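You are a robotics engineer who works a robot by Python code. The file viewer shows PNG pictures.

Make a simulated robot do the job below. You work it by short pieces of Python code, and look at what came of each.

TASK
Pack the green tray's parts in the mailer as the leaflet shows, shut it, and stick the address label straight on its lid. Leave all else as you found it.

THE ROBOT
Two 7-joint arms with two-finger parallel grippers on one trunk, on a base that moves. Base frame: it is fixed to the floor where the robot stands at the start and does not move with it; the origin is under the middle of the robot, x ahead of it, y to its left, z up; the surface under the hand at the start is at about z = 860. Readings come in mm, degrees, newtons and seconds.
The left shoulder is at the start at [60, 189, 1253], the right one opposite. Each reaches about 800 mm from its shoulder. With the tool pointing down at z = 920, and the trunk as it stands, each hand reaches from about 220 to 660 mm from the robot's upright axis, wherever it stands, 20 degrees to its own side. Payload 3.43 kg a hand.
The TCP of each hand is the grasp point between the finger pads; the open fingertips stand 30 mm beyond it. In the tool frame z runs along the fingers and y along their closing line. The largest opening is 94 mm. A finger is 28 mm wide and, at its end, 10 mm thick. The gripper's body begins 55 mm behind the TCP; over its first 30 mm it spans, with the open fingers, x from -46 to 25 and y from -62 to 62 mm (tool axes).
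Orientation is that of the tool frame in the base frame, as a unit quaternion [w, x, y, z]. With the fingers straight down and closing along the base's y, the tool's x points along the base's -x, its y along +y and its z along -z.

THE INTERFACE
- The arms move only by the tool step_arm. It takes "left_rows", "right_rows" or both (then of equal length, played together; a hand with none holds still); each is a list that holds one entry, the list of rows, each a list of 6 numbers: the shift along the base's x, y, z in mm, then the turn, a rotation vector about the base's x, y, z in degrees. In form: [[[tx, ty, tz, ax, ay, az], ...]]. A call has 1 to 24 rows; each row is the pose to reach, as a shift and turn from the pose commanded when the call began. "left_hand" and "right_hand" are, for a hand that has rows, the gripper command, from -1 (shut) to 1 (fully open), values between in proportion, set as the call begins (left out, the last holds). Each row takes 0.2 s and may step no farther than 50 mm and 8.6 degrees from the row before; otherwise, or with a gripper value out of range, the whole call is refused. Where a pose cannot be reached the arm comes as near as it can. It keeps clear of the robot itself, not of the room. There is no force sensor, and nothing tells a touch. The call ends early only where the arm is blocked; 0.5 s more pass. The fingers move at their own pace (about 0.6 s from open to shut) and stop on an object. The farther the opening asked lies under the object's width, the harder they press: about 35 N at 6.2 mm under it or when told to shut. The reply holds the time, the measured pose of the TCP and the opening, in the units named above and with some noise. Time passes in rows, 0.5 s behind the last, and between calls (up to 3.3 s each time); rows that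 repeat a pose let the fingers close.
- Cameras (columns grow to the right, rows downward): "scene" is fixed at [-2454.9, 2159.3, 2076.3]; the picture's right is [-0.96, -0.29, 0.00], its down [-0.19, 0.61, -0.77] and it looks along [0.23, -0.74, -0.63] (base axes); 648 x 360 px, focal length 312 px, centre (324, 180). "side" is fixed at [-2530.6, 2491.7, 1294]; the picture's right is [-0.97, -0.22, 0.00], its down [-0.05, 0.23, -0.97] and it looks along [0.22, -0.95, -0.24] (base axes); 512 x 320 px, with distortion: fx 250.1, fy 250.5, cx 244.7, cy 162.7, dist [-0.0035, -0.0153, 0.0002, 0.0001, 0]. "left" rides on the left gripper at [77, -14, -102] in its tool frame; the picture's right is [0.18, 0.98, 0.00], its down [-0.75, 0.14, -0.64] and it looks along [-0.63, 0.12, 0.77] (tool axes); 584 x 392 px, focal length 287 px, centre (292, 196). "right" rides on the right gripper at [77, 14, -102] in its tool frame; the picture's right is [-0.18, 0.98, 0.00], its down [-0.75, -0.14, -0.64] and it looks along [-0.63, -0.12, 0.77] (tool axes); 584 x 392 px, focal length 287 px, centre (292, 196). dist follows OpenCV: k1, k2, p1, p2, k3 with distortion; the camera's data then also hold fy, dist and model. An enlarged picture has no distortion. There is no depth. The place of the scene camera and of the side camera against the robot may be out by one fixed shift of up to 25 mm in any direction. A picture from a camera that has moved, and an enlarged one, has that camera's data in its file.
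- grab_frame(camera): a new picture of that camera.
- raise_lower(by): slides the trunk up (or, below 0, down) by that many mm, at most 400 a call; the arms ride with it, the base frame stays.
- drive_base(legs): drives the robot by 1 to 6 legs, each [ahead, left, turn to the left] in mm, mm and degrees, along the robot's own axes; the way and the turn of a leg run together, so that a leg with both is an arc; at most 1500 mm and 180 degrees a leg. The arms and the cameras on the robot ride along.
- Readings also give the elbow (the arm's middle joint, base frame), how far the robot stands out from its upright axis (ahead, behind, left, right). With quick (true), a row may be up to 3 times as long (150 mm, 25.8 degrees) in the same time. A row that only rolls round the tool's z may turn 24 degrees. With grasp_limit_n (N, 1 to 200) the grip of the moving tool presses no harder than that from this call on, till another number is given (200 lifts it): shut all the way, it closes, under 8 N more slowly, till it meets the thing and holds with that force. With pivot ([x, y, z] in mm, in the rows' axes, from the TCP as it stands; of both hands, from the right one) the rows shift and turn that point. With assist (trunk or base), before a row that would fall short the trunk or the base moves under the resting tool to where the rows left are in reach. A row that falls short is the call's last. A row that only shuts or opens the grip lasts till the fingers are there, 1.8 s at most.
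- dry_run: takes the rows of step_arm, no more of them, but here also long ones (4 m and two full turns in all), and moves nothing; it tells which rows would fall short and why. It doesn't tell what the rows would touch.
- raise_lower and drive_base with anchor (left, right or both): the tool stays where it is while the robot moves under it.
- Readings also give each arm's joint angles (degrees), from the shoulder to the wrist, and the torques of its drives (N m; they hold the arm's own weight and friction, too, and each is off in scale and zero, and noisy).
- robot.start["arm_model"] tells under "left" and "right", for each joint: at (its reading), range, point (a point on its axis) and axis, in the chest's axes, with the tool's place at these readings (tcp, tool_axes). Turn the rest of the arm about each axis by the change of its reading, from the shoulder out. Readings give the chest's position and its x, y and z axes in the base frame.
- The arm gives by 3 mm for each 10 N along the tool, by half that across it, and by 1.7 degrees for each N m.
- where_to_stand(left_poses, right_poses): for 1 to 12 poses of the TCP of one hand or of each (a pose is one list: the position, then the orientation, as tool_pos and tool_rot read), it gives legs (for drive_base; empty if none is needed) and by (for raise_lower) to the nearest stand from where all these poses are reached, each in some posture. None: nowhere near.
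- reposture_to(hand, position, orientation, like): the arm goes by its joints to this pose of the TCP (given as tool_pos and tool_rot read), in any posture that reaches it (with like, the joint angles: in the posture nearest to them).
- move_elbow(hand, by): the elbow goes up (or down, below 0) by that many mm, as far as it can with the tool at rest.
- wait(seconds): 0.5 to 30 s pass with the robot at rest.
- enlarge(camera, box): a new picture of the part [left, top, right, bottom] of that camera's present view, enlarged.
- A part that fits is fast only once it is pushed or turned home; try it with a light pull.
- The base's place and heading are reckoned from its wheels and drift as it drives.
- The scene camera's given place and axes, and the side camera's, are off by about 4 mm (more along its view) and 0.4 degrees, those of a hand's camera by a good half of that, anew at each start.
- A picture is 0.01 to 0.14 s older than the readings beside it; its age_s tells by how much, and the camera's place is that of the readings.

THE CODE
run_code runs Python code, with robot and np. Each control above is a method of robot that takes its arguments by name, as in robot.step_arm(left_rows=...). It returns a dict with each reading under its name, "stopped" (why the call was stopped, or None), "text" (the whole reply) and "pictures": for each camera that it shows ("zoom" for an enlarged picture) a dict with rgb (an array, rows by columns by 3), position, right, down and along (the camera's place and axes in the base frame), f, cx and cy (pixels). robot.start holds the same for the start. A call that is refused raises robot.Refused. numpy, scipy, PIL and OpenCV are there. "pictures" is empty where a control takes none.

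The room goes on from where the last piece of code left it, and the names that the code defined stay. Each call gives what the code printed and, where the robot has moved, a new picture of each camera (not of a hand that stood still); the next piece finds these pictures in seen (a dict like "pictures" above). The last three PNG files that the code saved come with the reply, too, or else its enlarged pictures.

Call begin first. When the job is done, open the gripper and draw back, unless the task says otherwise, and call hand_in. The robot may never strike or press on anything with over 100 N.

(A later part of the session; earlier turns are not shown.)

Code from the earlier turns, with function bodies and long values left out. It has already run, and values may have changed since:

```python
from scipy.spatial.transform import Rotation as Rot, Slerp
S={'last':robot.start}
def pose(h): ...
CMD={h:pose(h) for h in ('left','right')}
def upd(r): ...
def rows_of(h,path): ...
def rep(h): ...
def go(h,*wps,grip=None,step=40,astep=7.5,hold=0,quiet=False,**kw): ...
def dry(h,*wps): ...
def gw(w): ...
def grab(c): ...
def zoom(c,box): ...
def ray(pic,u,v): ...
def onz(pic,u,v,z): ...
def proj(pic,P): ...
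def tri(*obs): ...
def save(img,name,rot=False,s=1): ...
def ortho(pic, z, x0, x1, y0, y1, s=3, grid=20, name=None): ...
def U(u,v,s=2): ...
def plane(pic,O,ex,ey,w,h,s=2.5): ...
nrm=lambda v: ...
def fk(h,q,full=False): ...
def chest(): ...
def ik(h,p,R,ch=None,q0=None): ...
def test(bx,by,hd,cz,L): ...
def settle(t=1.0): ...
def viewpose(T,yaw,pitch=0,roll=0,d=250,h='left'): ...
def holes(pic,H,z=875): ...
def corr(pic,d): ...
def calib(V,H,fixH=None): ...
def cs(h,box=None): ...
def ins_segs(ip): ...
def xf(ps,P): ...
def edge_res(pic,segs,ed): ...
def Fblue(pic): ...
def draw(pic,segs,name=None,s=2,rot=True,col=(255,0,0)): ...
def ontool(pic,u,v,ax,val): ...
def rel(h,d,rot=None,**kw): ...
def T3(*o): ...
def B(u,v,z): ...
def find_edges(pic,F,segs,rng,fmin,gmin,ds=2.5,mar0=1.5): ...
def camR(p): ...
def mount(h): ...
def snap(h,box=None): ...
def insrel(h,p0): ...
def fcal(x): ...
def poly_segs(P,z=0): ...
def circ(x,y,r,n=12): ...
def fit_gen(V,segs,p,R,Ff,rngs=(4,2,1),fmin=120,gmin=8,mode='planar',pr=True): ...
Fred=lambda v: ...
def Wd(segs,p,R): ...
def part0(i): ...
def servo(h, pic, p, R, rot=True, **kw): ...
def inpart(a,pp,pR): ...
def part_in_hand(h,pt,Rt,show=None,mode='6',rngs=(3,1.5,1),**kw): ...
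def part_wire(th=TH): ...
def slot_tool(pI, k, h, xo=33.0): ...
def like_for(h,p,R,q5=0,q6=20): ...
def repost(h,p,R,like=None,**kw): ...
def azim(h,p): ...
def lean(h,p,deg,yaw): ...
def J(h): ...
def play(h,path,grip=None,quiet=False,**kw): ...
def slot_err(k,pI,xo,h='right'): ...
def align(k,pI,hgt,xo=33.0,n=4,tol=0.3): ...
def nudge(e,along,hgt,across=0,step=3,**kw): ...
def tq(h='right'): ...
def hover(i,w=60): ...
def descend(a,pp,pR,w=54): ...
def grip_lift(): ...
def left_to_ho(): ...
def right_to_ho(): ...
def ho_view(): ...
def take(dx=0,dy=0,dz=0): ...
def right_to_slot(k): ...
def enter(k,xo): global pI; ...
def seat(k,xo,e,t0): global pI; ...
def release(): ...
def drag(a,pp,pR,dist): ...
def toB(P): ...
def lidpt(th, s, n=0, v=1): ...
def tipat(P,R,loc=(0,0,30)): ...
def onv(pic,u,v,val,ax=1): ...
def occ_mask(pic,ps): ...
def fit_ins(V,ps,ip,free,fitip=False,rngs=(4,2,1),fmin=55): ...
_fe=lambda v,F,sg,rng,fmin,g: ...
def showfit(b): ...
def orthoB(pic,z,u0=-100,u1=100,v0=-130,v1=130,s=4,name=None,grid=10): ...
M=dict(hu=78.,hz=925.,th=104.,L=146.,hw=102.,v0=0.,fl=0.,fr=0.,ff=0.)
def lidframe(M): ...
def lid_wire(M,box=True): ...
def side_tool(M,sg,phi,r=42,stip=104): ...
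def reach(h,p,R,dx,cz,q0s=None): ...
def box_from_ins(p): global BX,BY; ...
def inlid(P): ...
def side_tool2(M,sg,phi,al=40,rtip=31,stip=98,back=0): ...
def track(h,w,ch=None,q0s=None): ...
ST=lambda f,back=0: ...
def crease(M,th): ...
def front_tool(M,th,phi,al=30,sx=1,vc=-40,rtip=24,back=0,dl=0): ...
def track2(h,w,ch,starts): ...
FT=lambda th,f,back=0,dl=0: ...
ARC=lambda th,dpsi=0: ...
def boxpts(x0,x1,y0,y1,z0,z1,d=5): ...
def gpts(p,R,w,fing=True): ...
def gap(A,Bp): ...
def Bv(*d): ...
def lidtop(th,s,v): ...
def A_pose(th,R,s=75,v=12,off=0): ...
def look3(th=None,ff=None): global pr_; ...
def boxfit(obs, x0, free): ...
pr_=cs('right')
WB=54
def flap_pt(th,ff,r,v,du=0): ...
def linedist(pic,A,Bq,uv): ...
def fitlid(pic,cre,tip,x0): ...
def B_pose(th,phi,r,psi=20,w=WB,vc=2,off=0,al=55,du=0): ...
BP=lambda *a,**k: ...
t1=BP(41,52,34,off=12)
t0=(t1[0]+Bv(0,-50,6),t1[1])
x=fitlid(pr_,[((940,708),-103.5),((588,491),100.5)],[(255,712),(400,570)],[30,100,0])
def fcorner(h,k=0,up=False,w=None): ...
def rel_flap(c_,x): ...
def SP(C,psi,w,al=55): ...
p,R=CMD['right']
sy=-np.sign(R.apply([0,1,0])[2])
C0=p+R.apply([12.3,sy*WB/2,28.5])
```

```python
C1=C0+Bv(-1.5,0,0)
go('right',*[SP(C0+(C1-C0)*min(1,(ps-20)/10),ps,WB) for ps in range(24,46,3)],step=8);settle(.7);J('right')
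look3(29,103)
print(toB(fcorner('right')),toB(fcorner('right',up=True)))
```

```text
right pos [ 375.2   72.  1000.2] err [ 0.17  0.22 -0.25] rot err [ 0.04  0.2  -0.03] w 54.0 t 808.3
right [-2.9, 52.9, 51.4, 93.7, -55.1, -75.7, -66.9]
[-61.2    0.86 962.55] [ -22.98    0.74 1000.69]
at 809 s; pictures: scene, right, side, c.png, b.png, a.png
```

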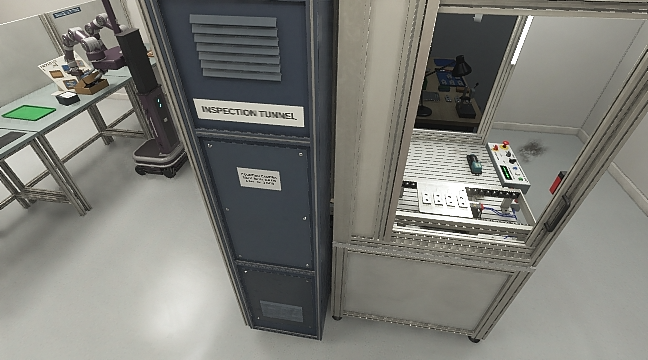

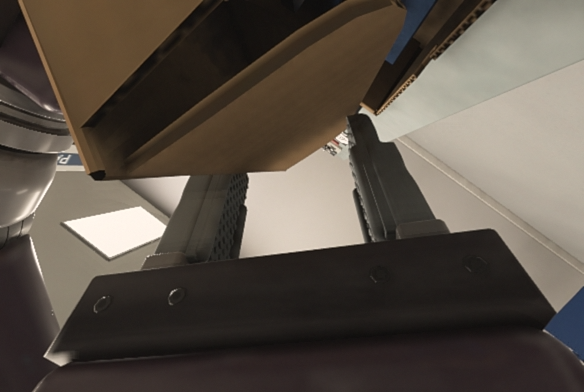

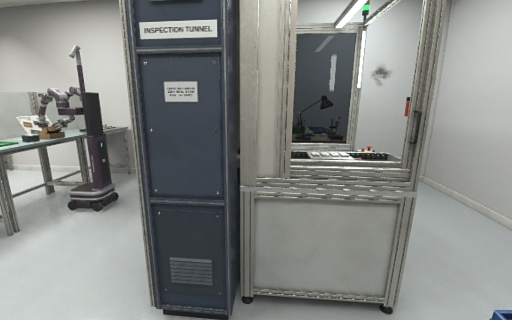

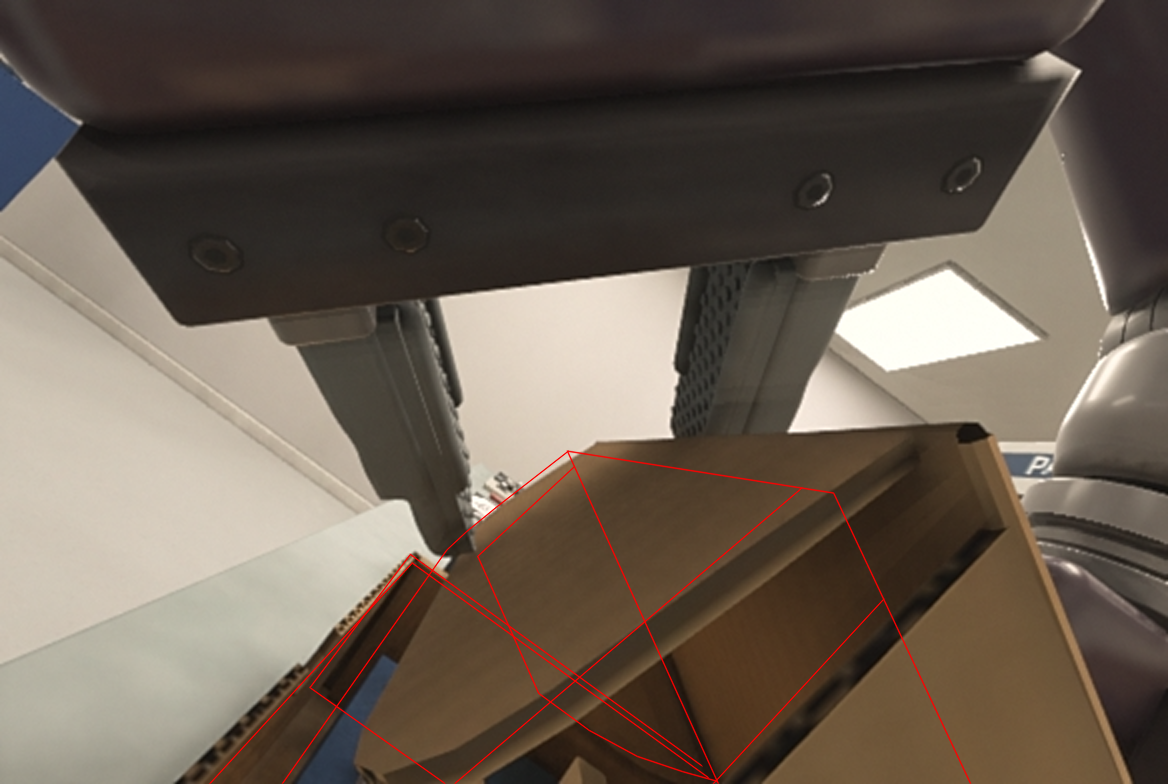

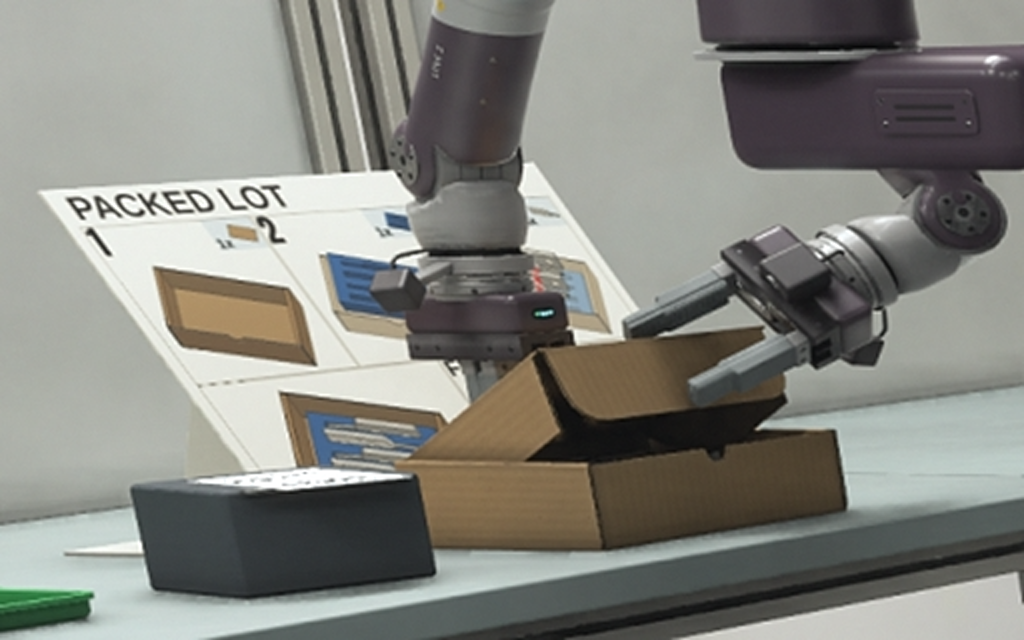

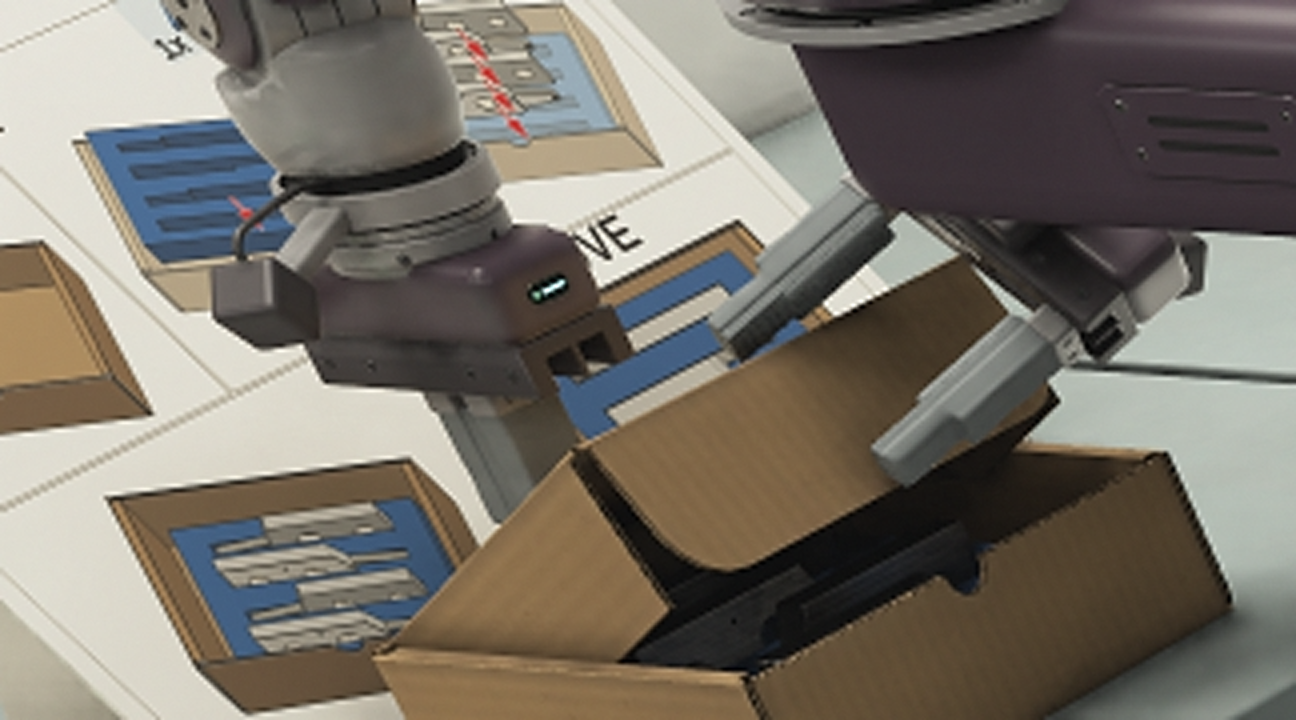

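```python
C2=C1+Bv(-1.5,0,0)
for w in(50,46,42,38):
    go('right',SP(C2,45,w),grip=gw(w),hold=1,quiet=True)
settle(.5);rep('right')
look3(29,103)
print(toB(fcorner('right')),toB(fcorner('right',up=True)))
```

```text
right pos [367.3  71.1 995.2] err [-0.63  0.22  0.41] rot err [-0.01 -0.2   0.33] w 38.7 t 811.8
[-63.63   0.81 962.84] [-36.36   0.98 990.3 ]
at 812 s; pictures: scene, right, side, c.png, b.png, a.png
```

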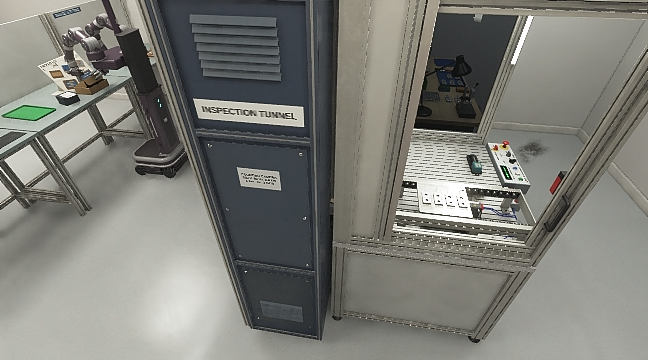

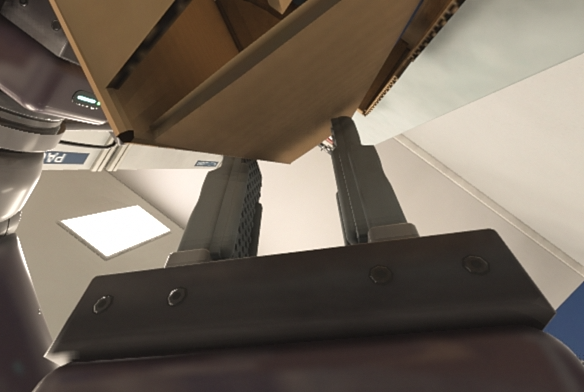

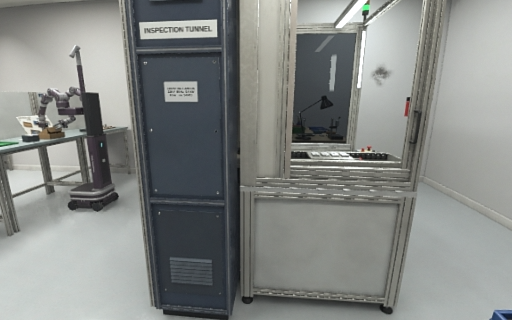

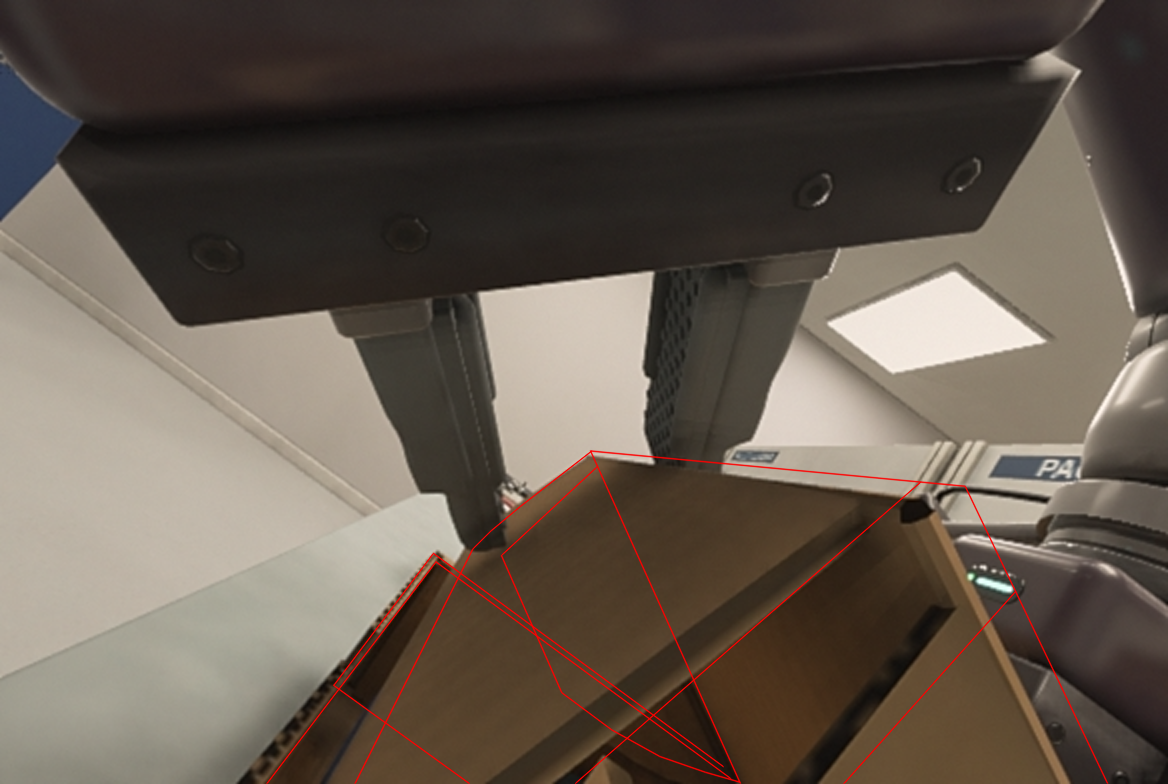

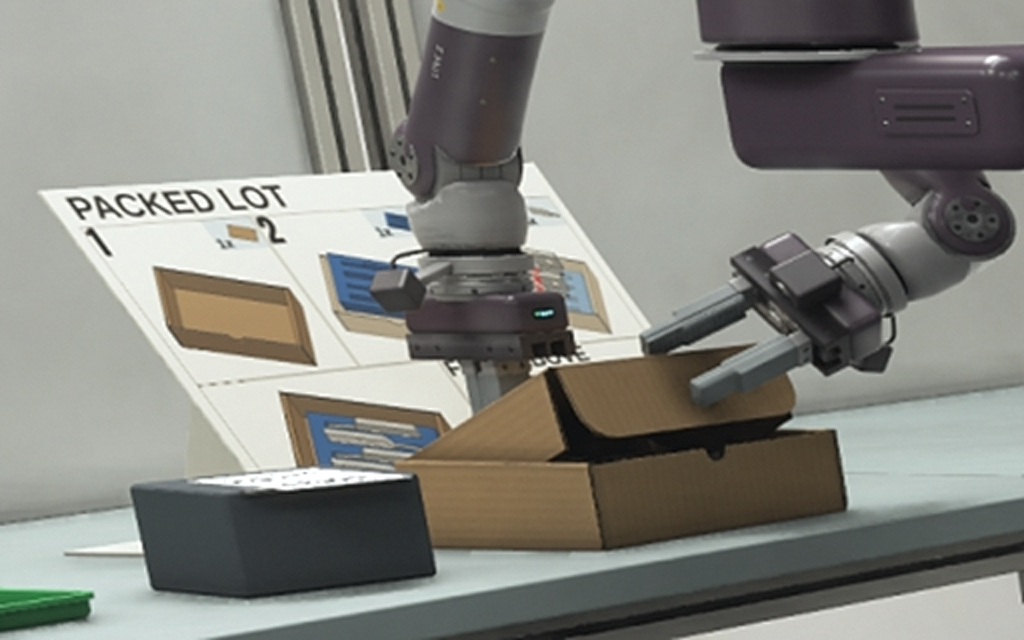

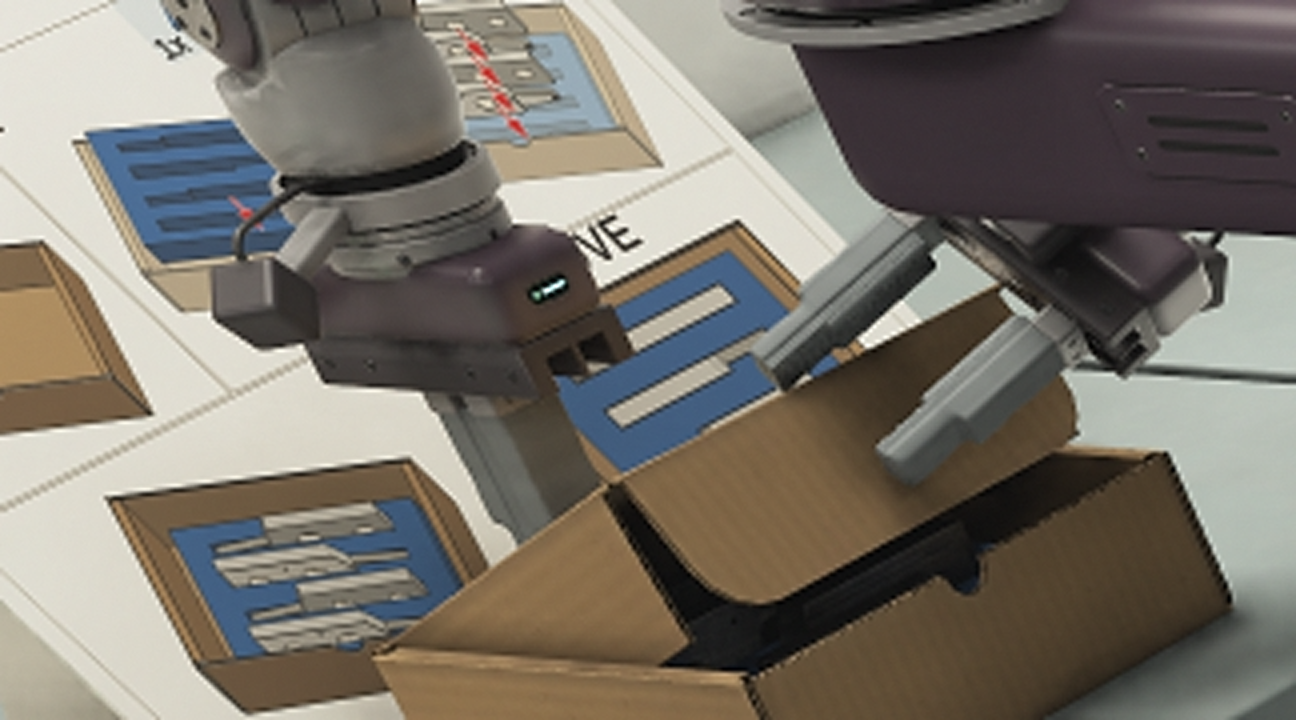

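```python
x=fitlid(pr_,[((915,510),-103.5),((590,457),100.5)],[(320,735),(440,595)],[28,100,0])
def rel_lid(c_,th):
    d=toB(c_)-toB(crease(M,th));t=np.radians(th);return np.round([d@[-np.cos(t),0,np.sin(t)],d@[np.sin(t),0,np.cos(t)]],1)
print(rel_flap(fcorner('right'),x),rel_lid(fcorner('right',up=True),x[0]),toB(flap_pt(x[0],x[1],57,0,x[2])))
def solveC(th,ff,psi,w,of,ol):
    a=np.radians(th-ff);t=np.radians(th);m=np.array([np.sin(a),np.cos(a)]);N=np.array([np.sin(t),np.cos(t)])
    c=toB(crease(M,th))[[0,2]];y=w*np.array([np.sin(np.radians(psi)),np.cos(np.radians(psi))])
    C=np.linalg.solve(np.stack([m,N]),[of+m@c,ol+N@c-N@y]);return B(C[0],0.5,C[1])
```

```text
[27.6 97.9 -0.1] [-0.6 -0.2  3.7  1.3  3.4 -6.9]
[32.5 -0.6] [-16.4   4.8] [-72.52  -0.   940.  ]
at 812 s; pictures: none, as the robot has not moved
```

```python
print(toB(pr_['position']))
for nm,uv,z in[('tip',(320,735),940),('tip',(440,595),940),('tip',(380,665),940),('wall in',(290,745),924),('wall in',(400,612),924),('wall out',(262,752),924),('wall out',(385,615),924),('blue',(345,738),892.5)]:
    print(nm,toB(onz(pr_,*U(*uv),z)))
zr=cs('right',[330,0,490,130]);save(zr,'a.png',True,2)
```

```text
[ -74.59 -136.56  982.75]
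tip [-73.34 -60.52 940.  ]
tip [-69.02  14.9  940.  ]
tip [-71.94 -35.99 940.  ]
wall in [-75.79 -38.55 924.  ]
wall in [-74.49  35.75 924.  ]
wall out [-78.39 -43.47 924.  ]
wall out [-77.24  27.34 924.  ]
blue [-66.07  29.26 892.5 ]
at 812 s; pictures: a.png
```

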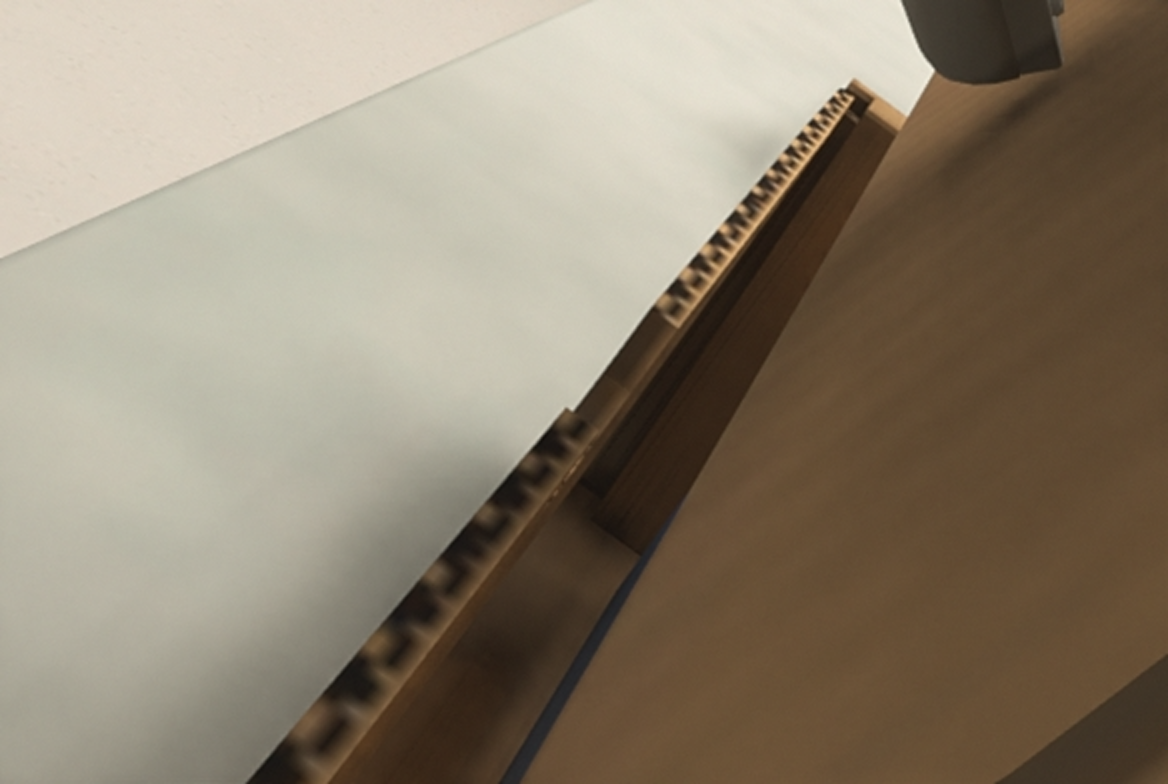

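```python
Cn=solveC(27.6,97.9,45,38.7,-0.6,4.8);print(toB(Cn),toB(C2));dC=C2-Cn
def gapcheck(zt):
    zr=cs('right',[330,0,520,150]);save(zr,'c.png',True,2);print('cam',toB(zr['position']));return zr
go('right',*[SP(solveC(t,f,45,38.7,-0.6,4.8)+dC,45,38) for t,f in[(26,98.5),(24.5,99),(23,99.5)]],step=6);settle(.5)
print(toB(fcorner('right')),toB(fcorner('right',9)))
zr=gapcheck(927)
z=zoom('side',[15,105,75,145]);save(z,'b.png',False,2)
```

```text
[-63.56   0.5  962.75] [-62.8    0.5  962.67]
right pos [365.5  71.3 983.7] err [-0.96  0.61 -0.29] rot err [ 0.09 -0.3   0.4 ] w 38.8 t 812.8
[-65.39   1.23 951.34] [-71.73   1.19 944.96]
cam [ -77.11 -135.74  971.34]
at 813 s; pictures: scene, right, side, c.png, b.png
```

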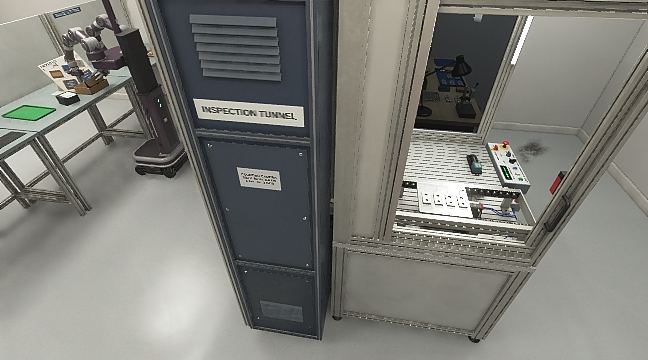

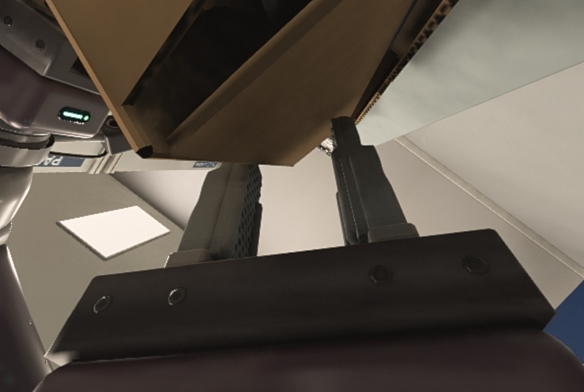

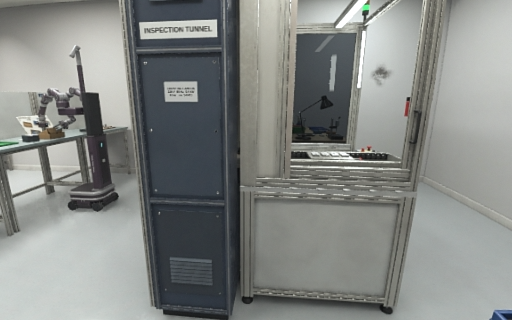

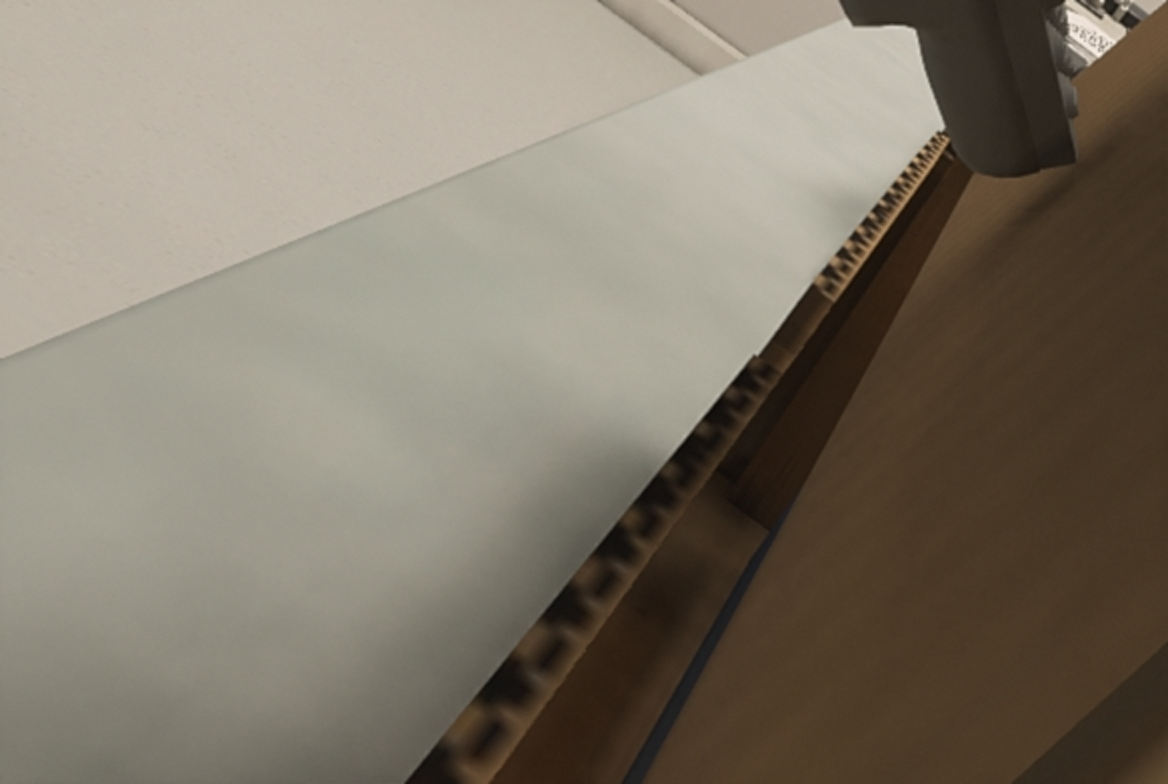

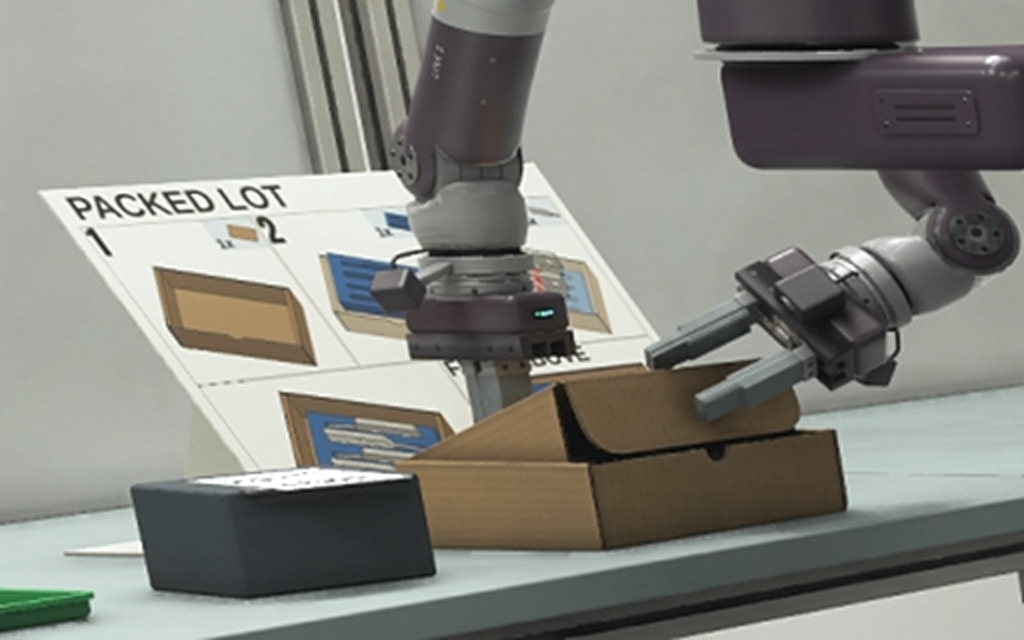

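```python
go('right',*[SP(solveC(t,f,45,38.7,-0.6,4.8)+dC,45,38) for t,f in[(21.5,99),(20,98.5),(18.5,98),(17,97)]],step=6);settle(.5)
print(toB(fcorner('right')),toB(fcorner('right',9)),toB(fcorner('right',up=True)))
zr=gapcheck(927)
z=zoom('side',[15,105,75,145]);save(z,'b.png',False,2)
z=zoom('scene',[58,60,112,90]);save(z,'a.png',False,2)
```

```text
right pos [362.2  70.5 971. ] err [-1.23  0.19  0.  ] rot err [-0.01 -0.18  0.52] w 38.8 t 814.5
[-68.96   0.88 938.6 ] [-75.3    0.82 932.22] [-41.61   1.15 966.13]
cam [ -79.97 -135.78  958.56]
at 815 s; pictures: scene, right, side, c.png, b.png, a.png
```

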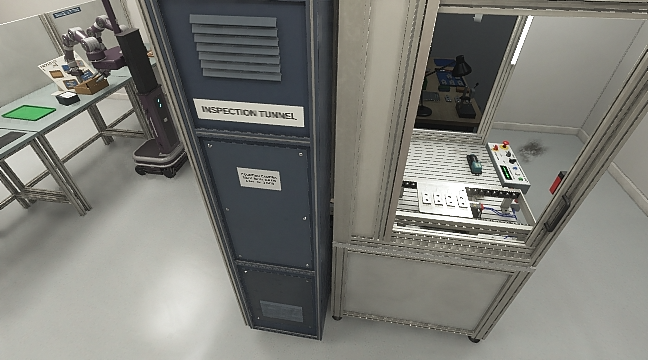

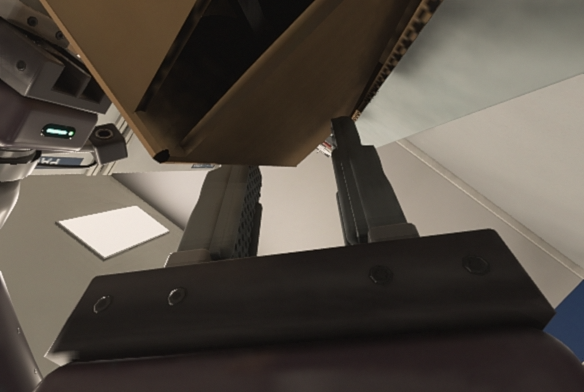

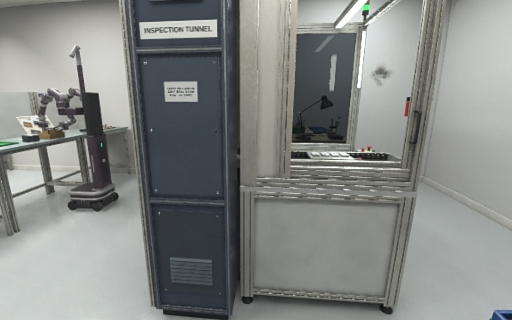

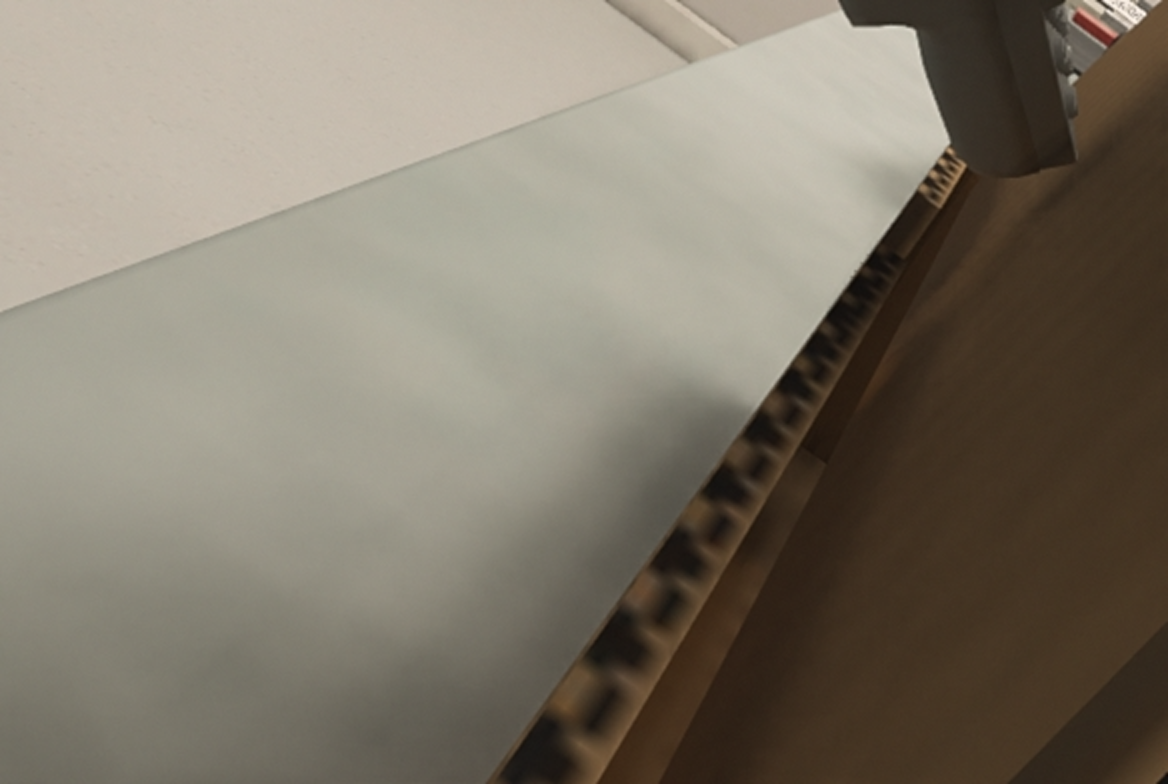

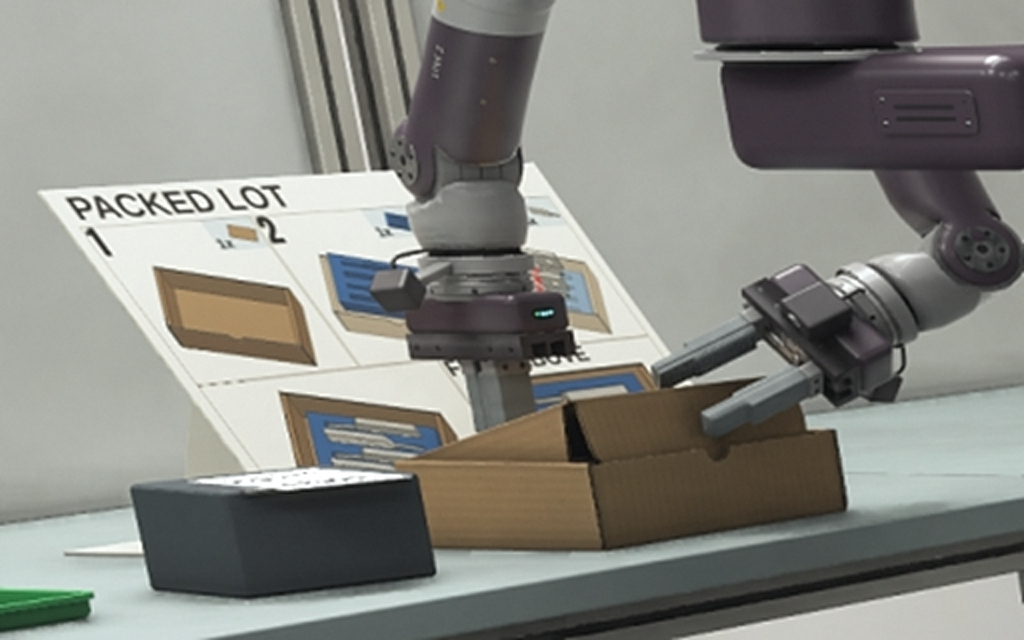

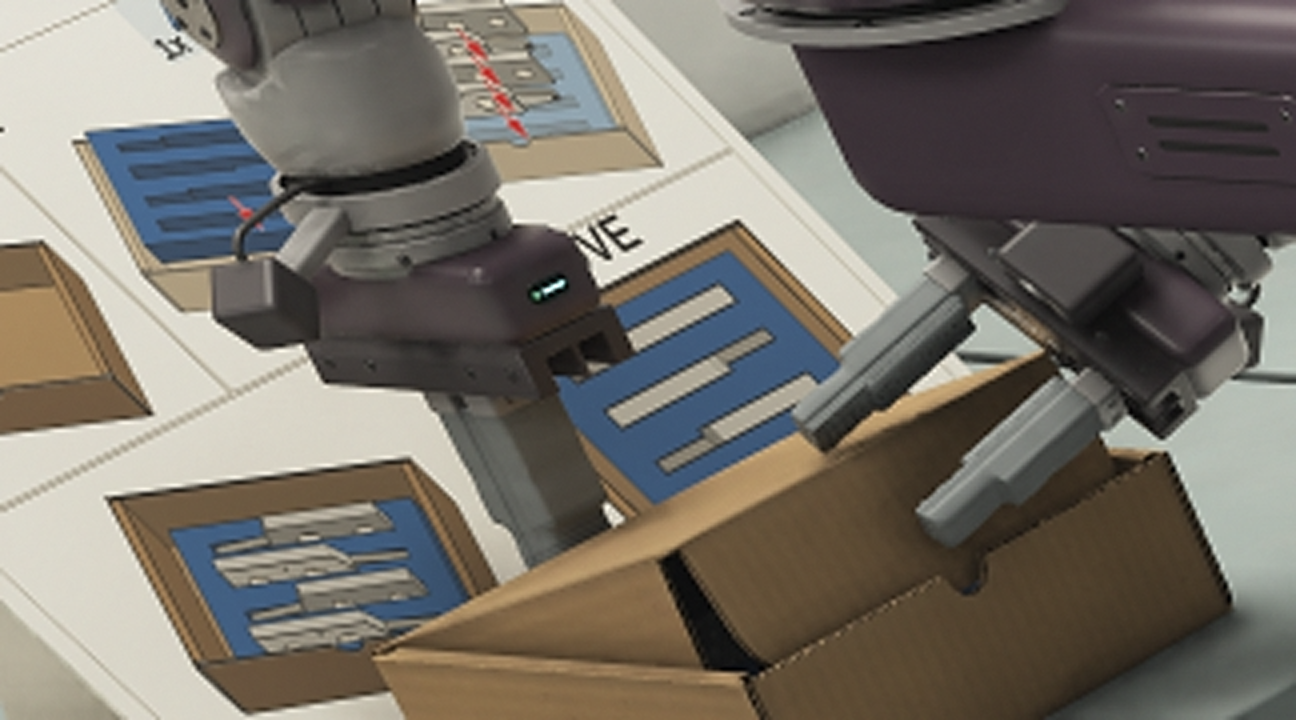

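```python
def UP(C,psi,w,al):
    R=front_tool(M,psi,0,al,1)[1];sy=np.sign(R.apply([0,1,0])[2])
    return C-R.apply([12.3,sy*w/2,28.5]),R
p,R=CMD['right'];sy=np.sign(R.apply([0,1,0])[2]);CU=p+R.apply([12.3,sy*19,28.5]);print(toB(CU),rel_lid(CU,17))
def CUat(th):
    Hh=B(M['hu'],0,M['hz']);return Hh+Rot.from_rotvec(Bv(0,1,0)*np.radians(th-17)).apply(CU-Hh)
print([toB(CUat(t)) for t in(10,0)])
dry('right',UP(CU,60,38,48),UP(CU,75,38,42),UP(CU,75,58,42),UP(CUat(0),75,58,42))
```

```text
[-40.47   0.5  965.75] [-22.8   4.3]
[array([-44.55,   0.5 , 951.01]), array([-47.21,   0.5 , 929.33])]
every row is in reach
at 815 s; pictures: scene, side
```

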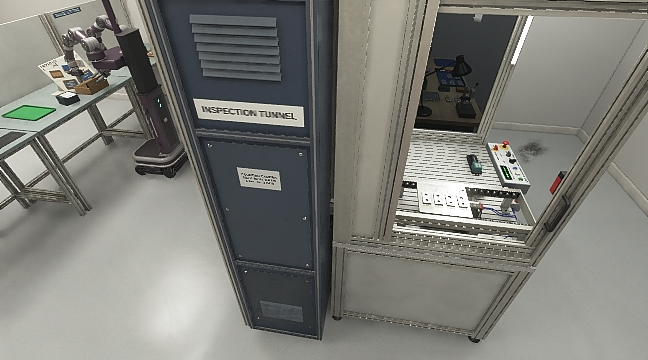

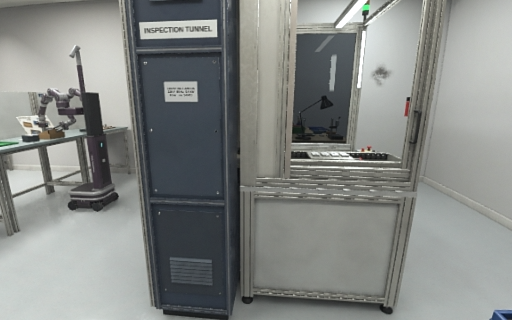

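```python
go('right',*[UP(CU,45+30*k,38,55-13*k) for k in np.linspace(0.1,1,10)],step=10)
for w in(44,51,58): go('right',UP(CU,75,w,42),grip=gw(w),hold=1,quiet=True)
go('right',*[UP(CUat(t),75,58,42) for t in(15,13,11,9,7)],step=6);settle(.5)
print(toB(fcorner('right',up=True)));J('right')
look3(7,88)
```

```text
right pos [367.7  77.8 989.1] err [-1.03  0.4  -0.14] rot err [-0.08 -0.26  0.  ] w 38.3 t 817.4
right pos [353.3  74.6 964.9] err [-0.61 -0.91 -0.56] rot err [ 0.17 -0.14 -0.01] w 58.6 t 821.6
[-46.07   0.08 943.78]
right [-10.9, 50.7, 43.4, 99.5, -51.8, -51.7, -37.7]
at 822 s; pictures: scene, right, side, c.png, b.png, a.png
```

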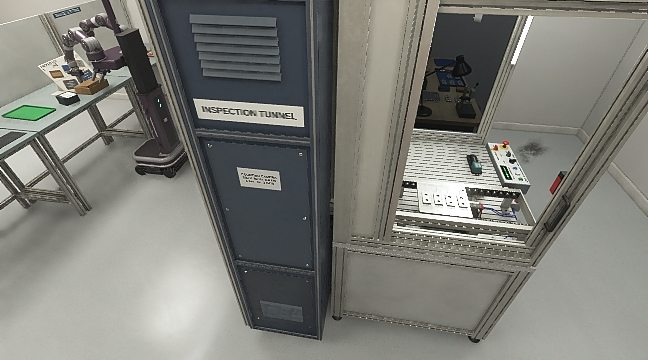

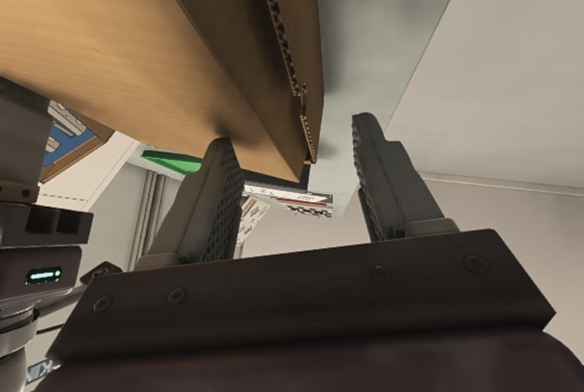

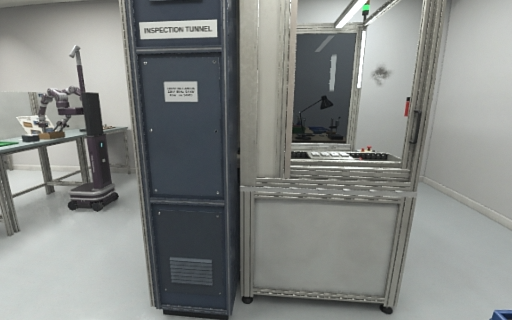

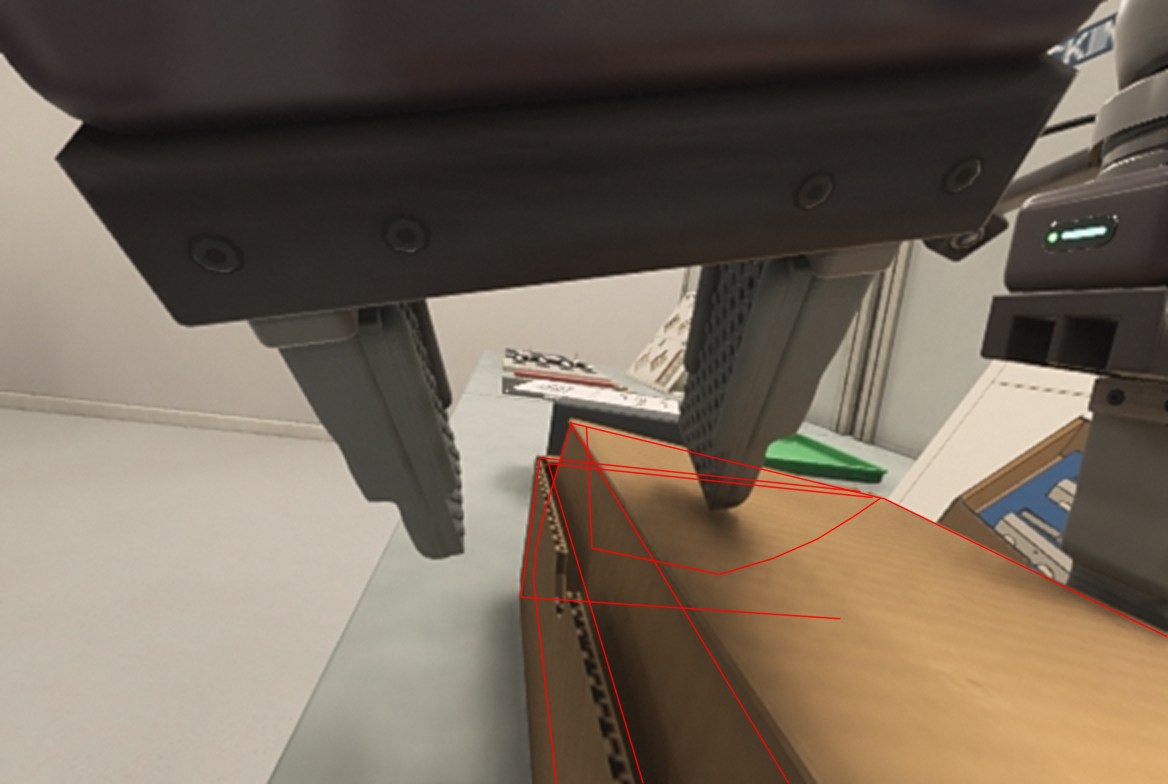

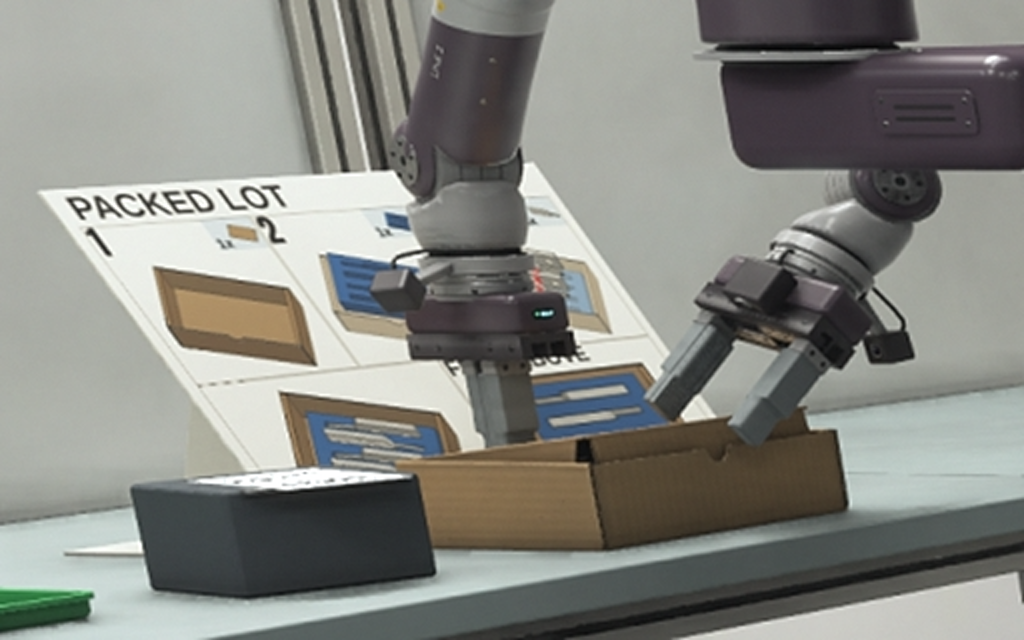

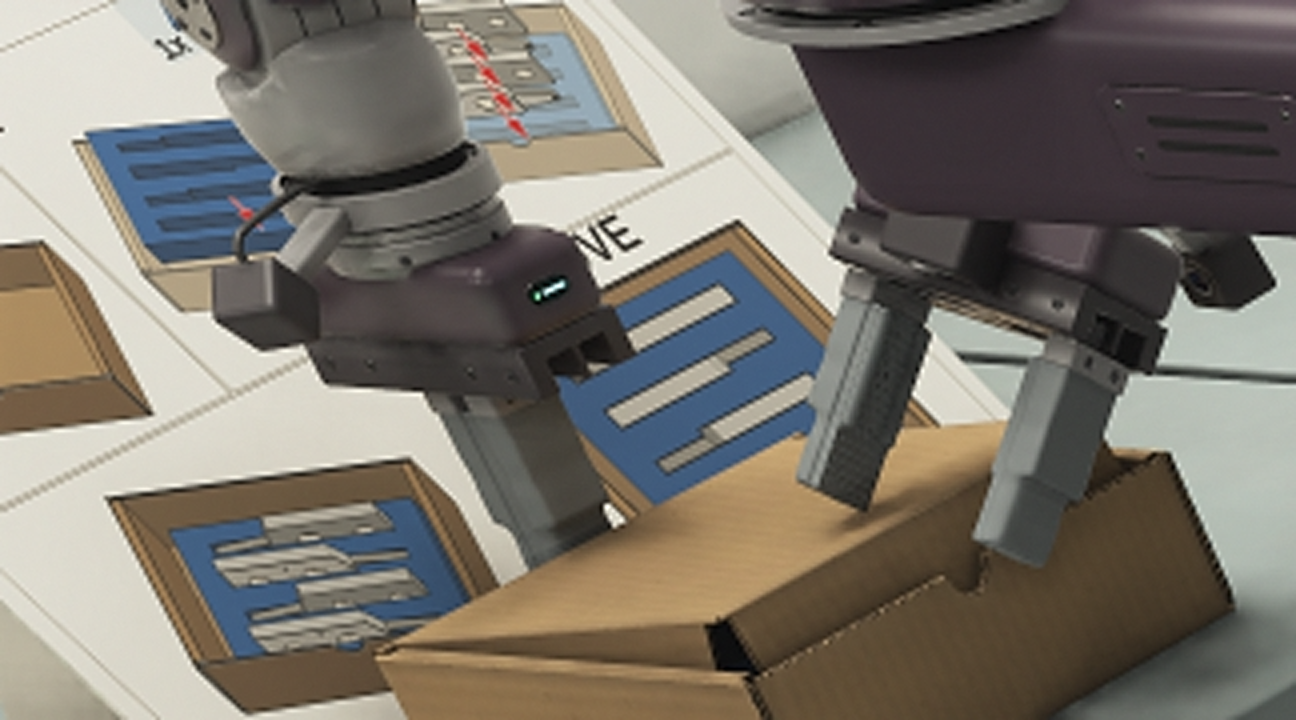

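```python
def tqv(h): return np.array(S['last'][h+'_joint torques'])
for t in(4,2,1,0,-1):
    go('right',UP(CUat(t),75,58,42),step=4,quiet=True);settle(.5)
    print(t,toB(fcorner('right',up=True)),np.round(pose('right')[0]-CMD['right'][0],1),tqv('right'))
look3(0,88)
```

```text
4 [-46.61   1.27 938.04] [-0.5  0.8 -0.2] [ -0.18 -11.91  -5.27  -0.45  -0.17  -0.68   0.08]
2 [-47.35   0.41 934.22] [-0.8 -0.2  0.3] [ -0.29 -11.1   -4.54  -0.13  -0.27  -0.51   0.06]
1 [-47.85   0.09 932.13] [-1.1 -0.4  0.4] [ -0.49 -11.87  -5.02  -0.28  -0.2   -0.67   0.08]
0 [-48.21   0.45 928.58] [-1.2 -0.2 -0.9] [  0.3  -11.35  -4.88  -0.61  -0.08  -0.55   0.05]
-1 [-47.81  -0.17 927.17] [-0.9 -0.7 -0.1] [ -0.37 -11.71  -5.06  -0.37  -0.24  -0.64   0.07]
at 828 s; pictures: scene, right, side, c.png, b.png, a.png
```

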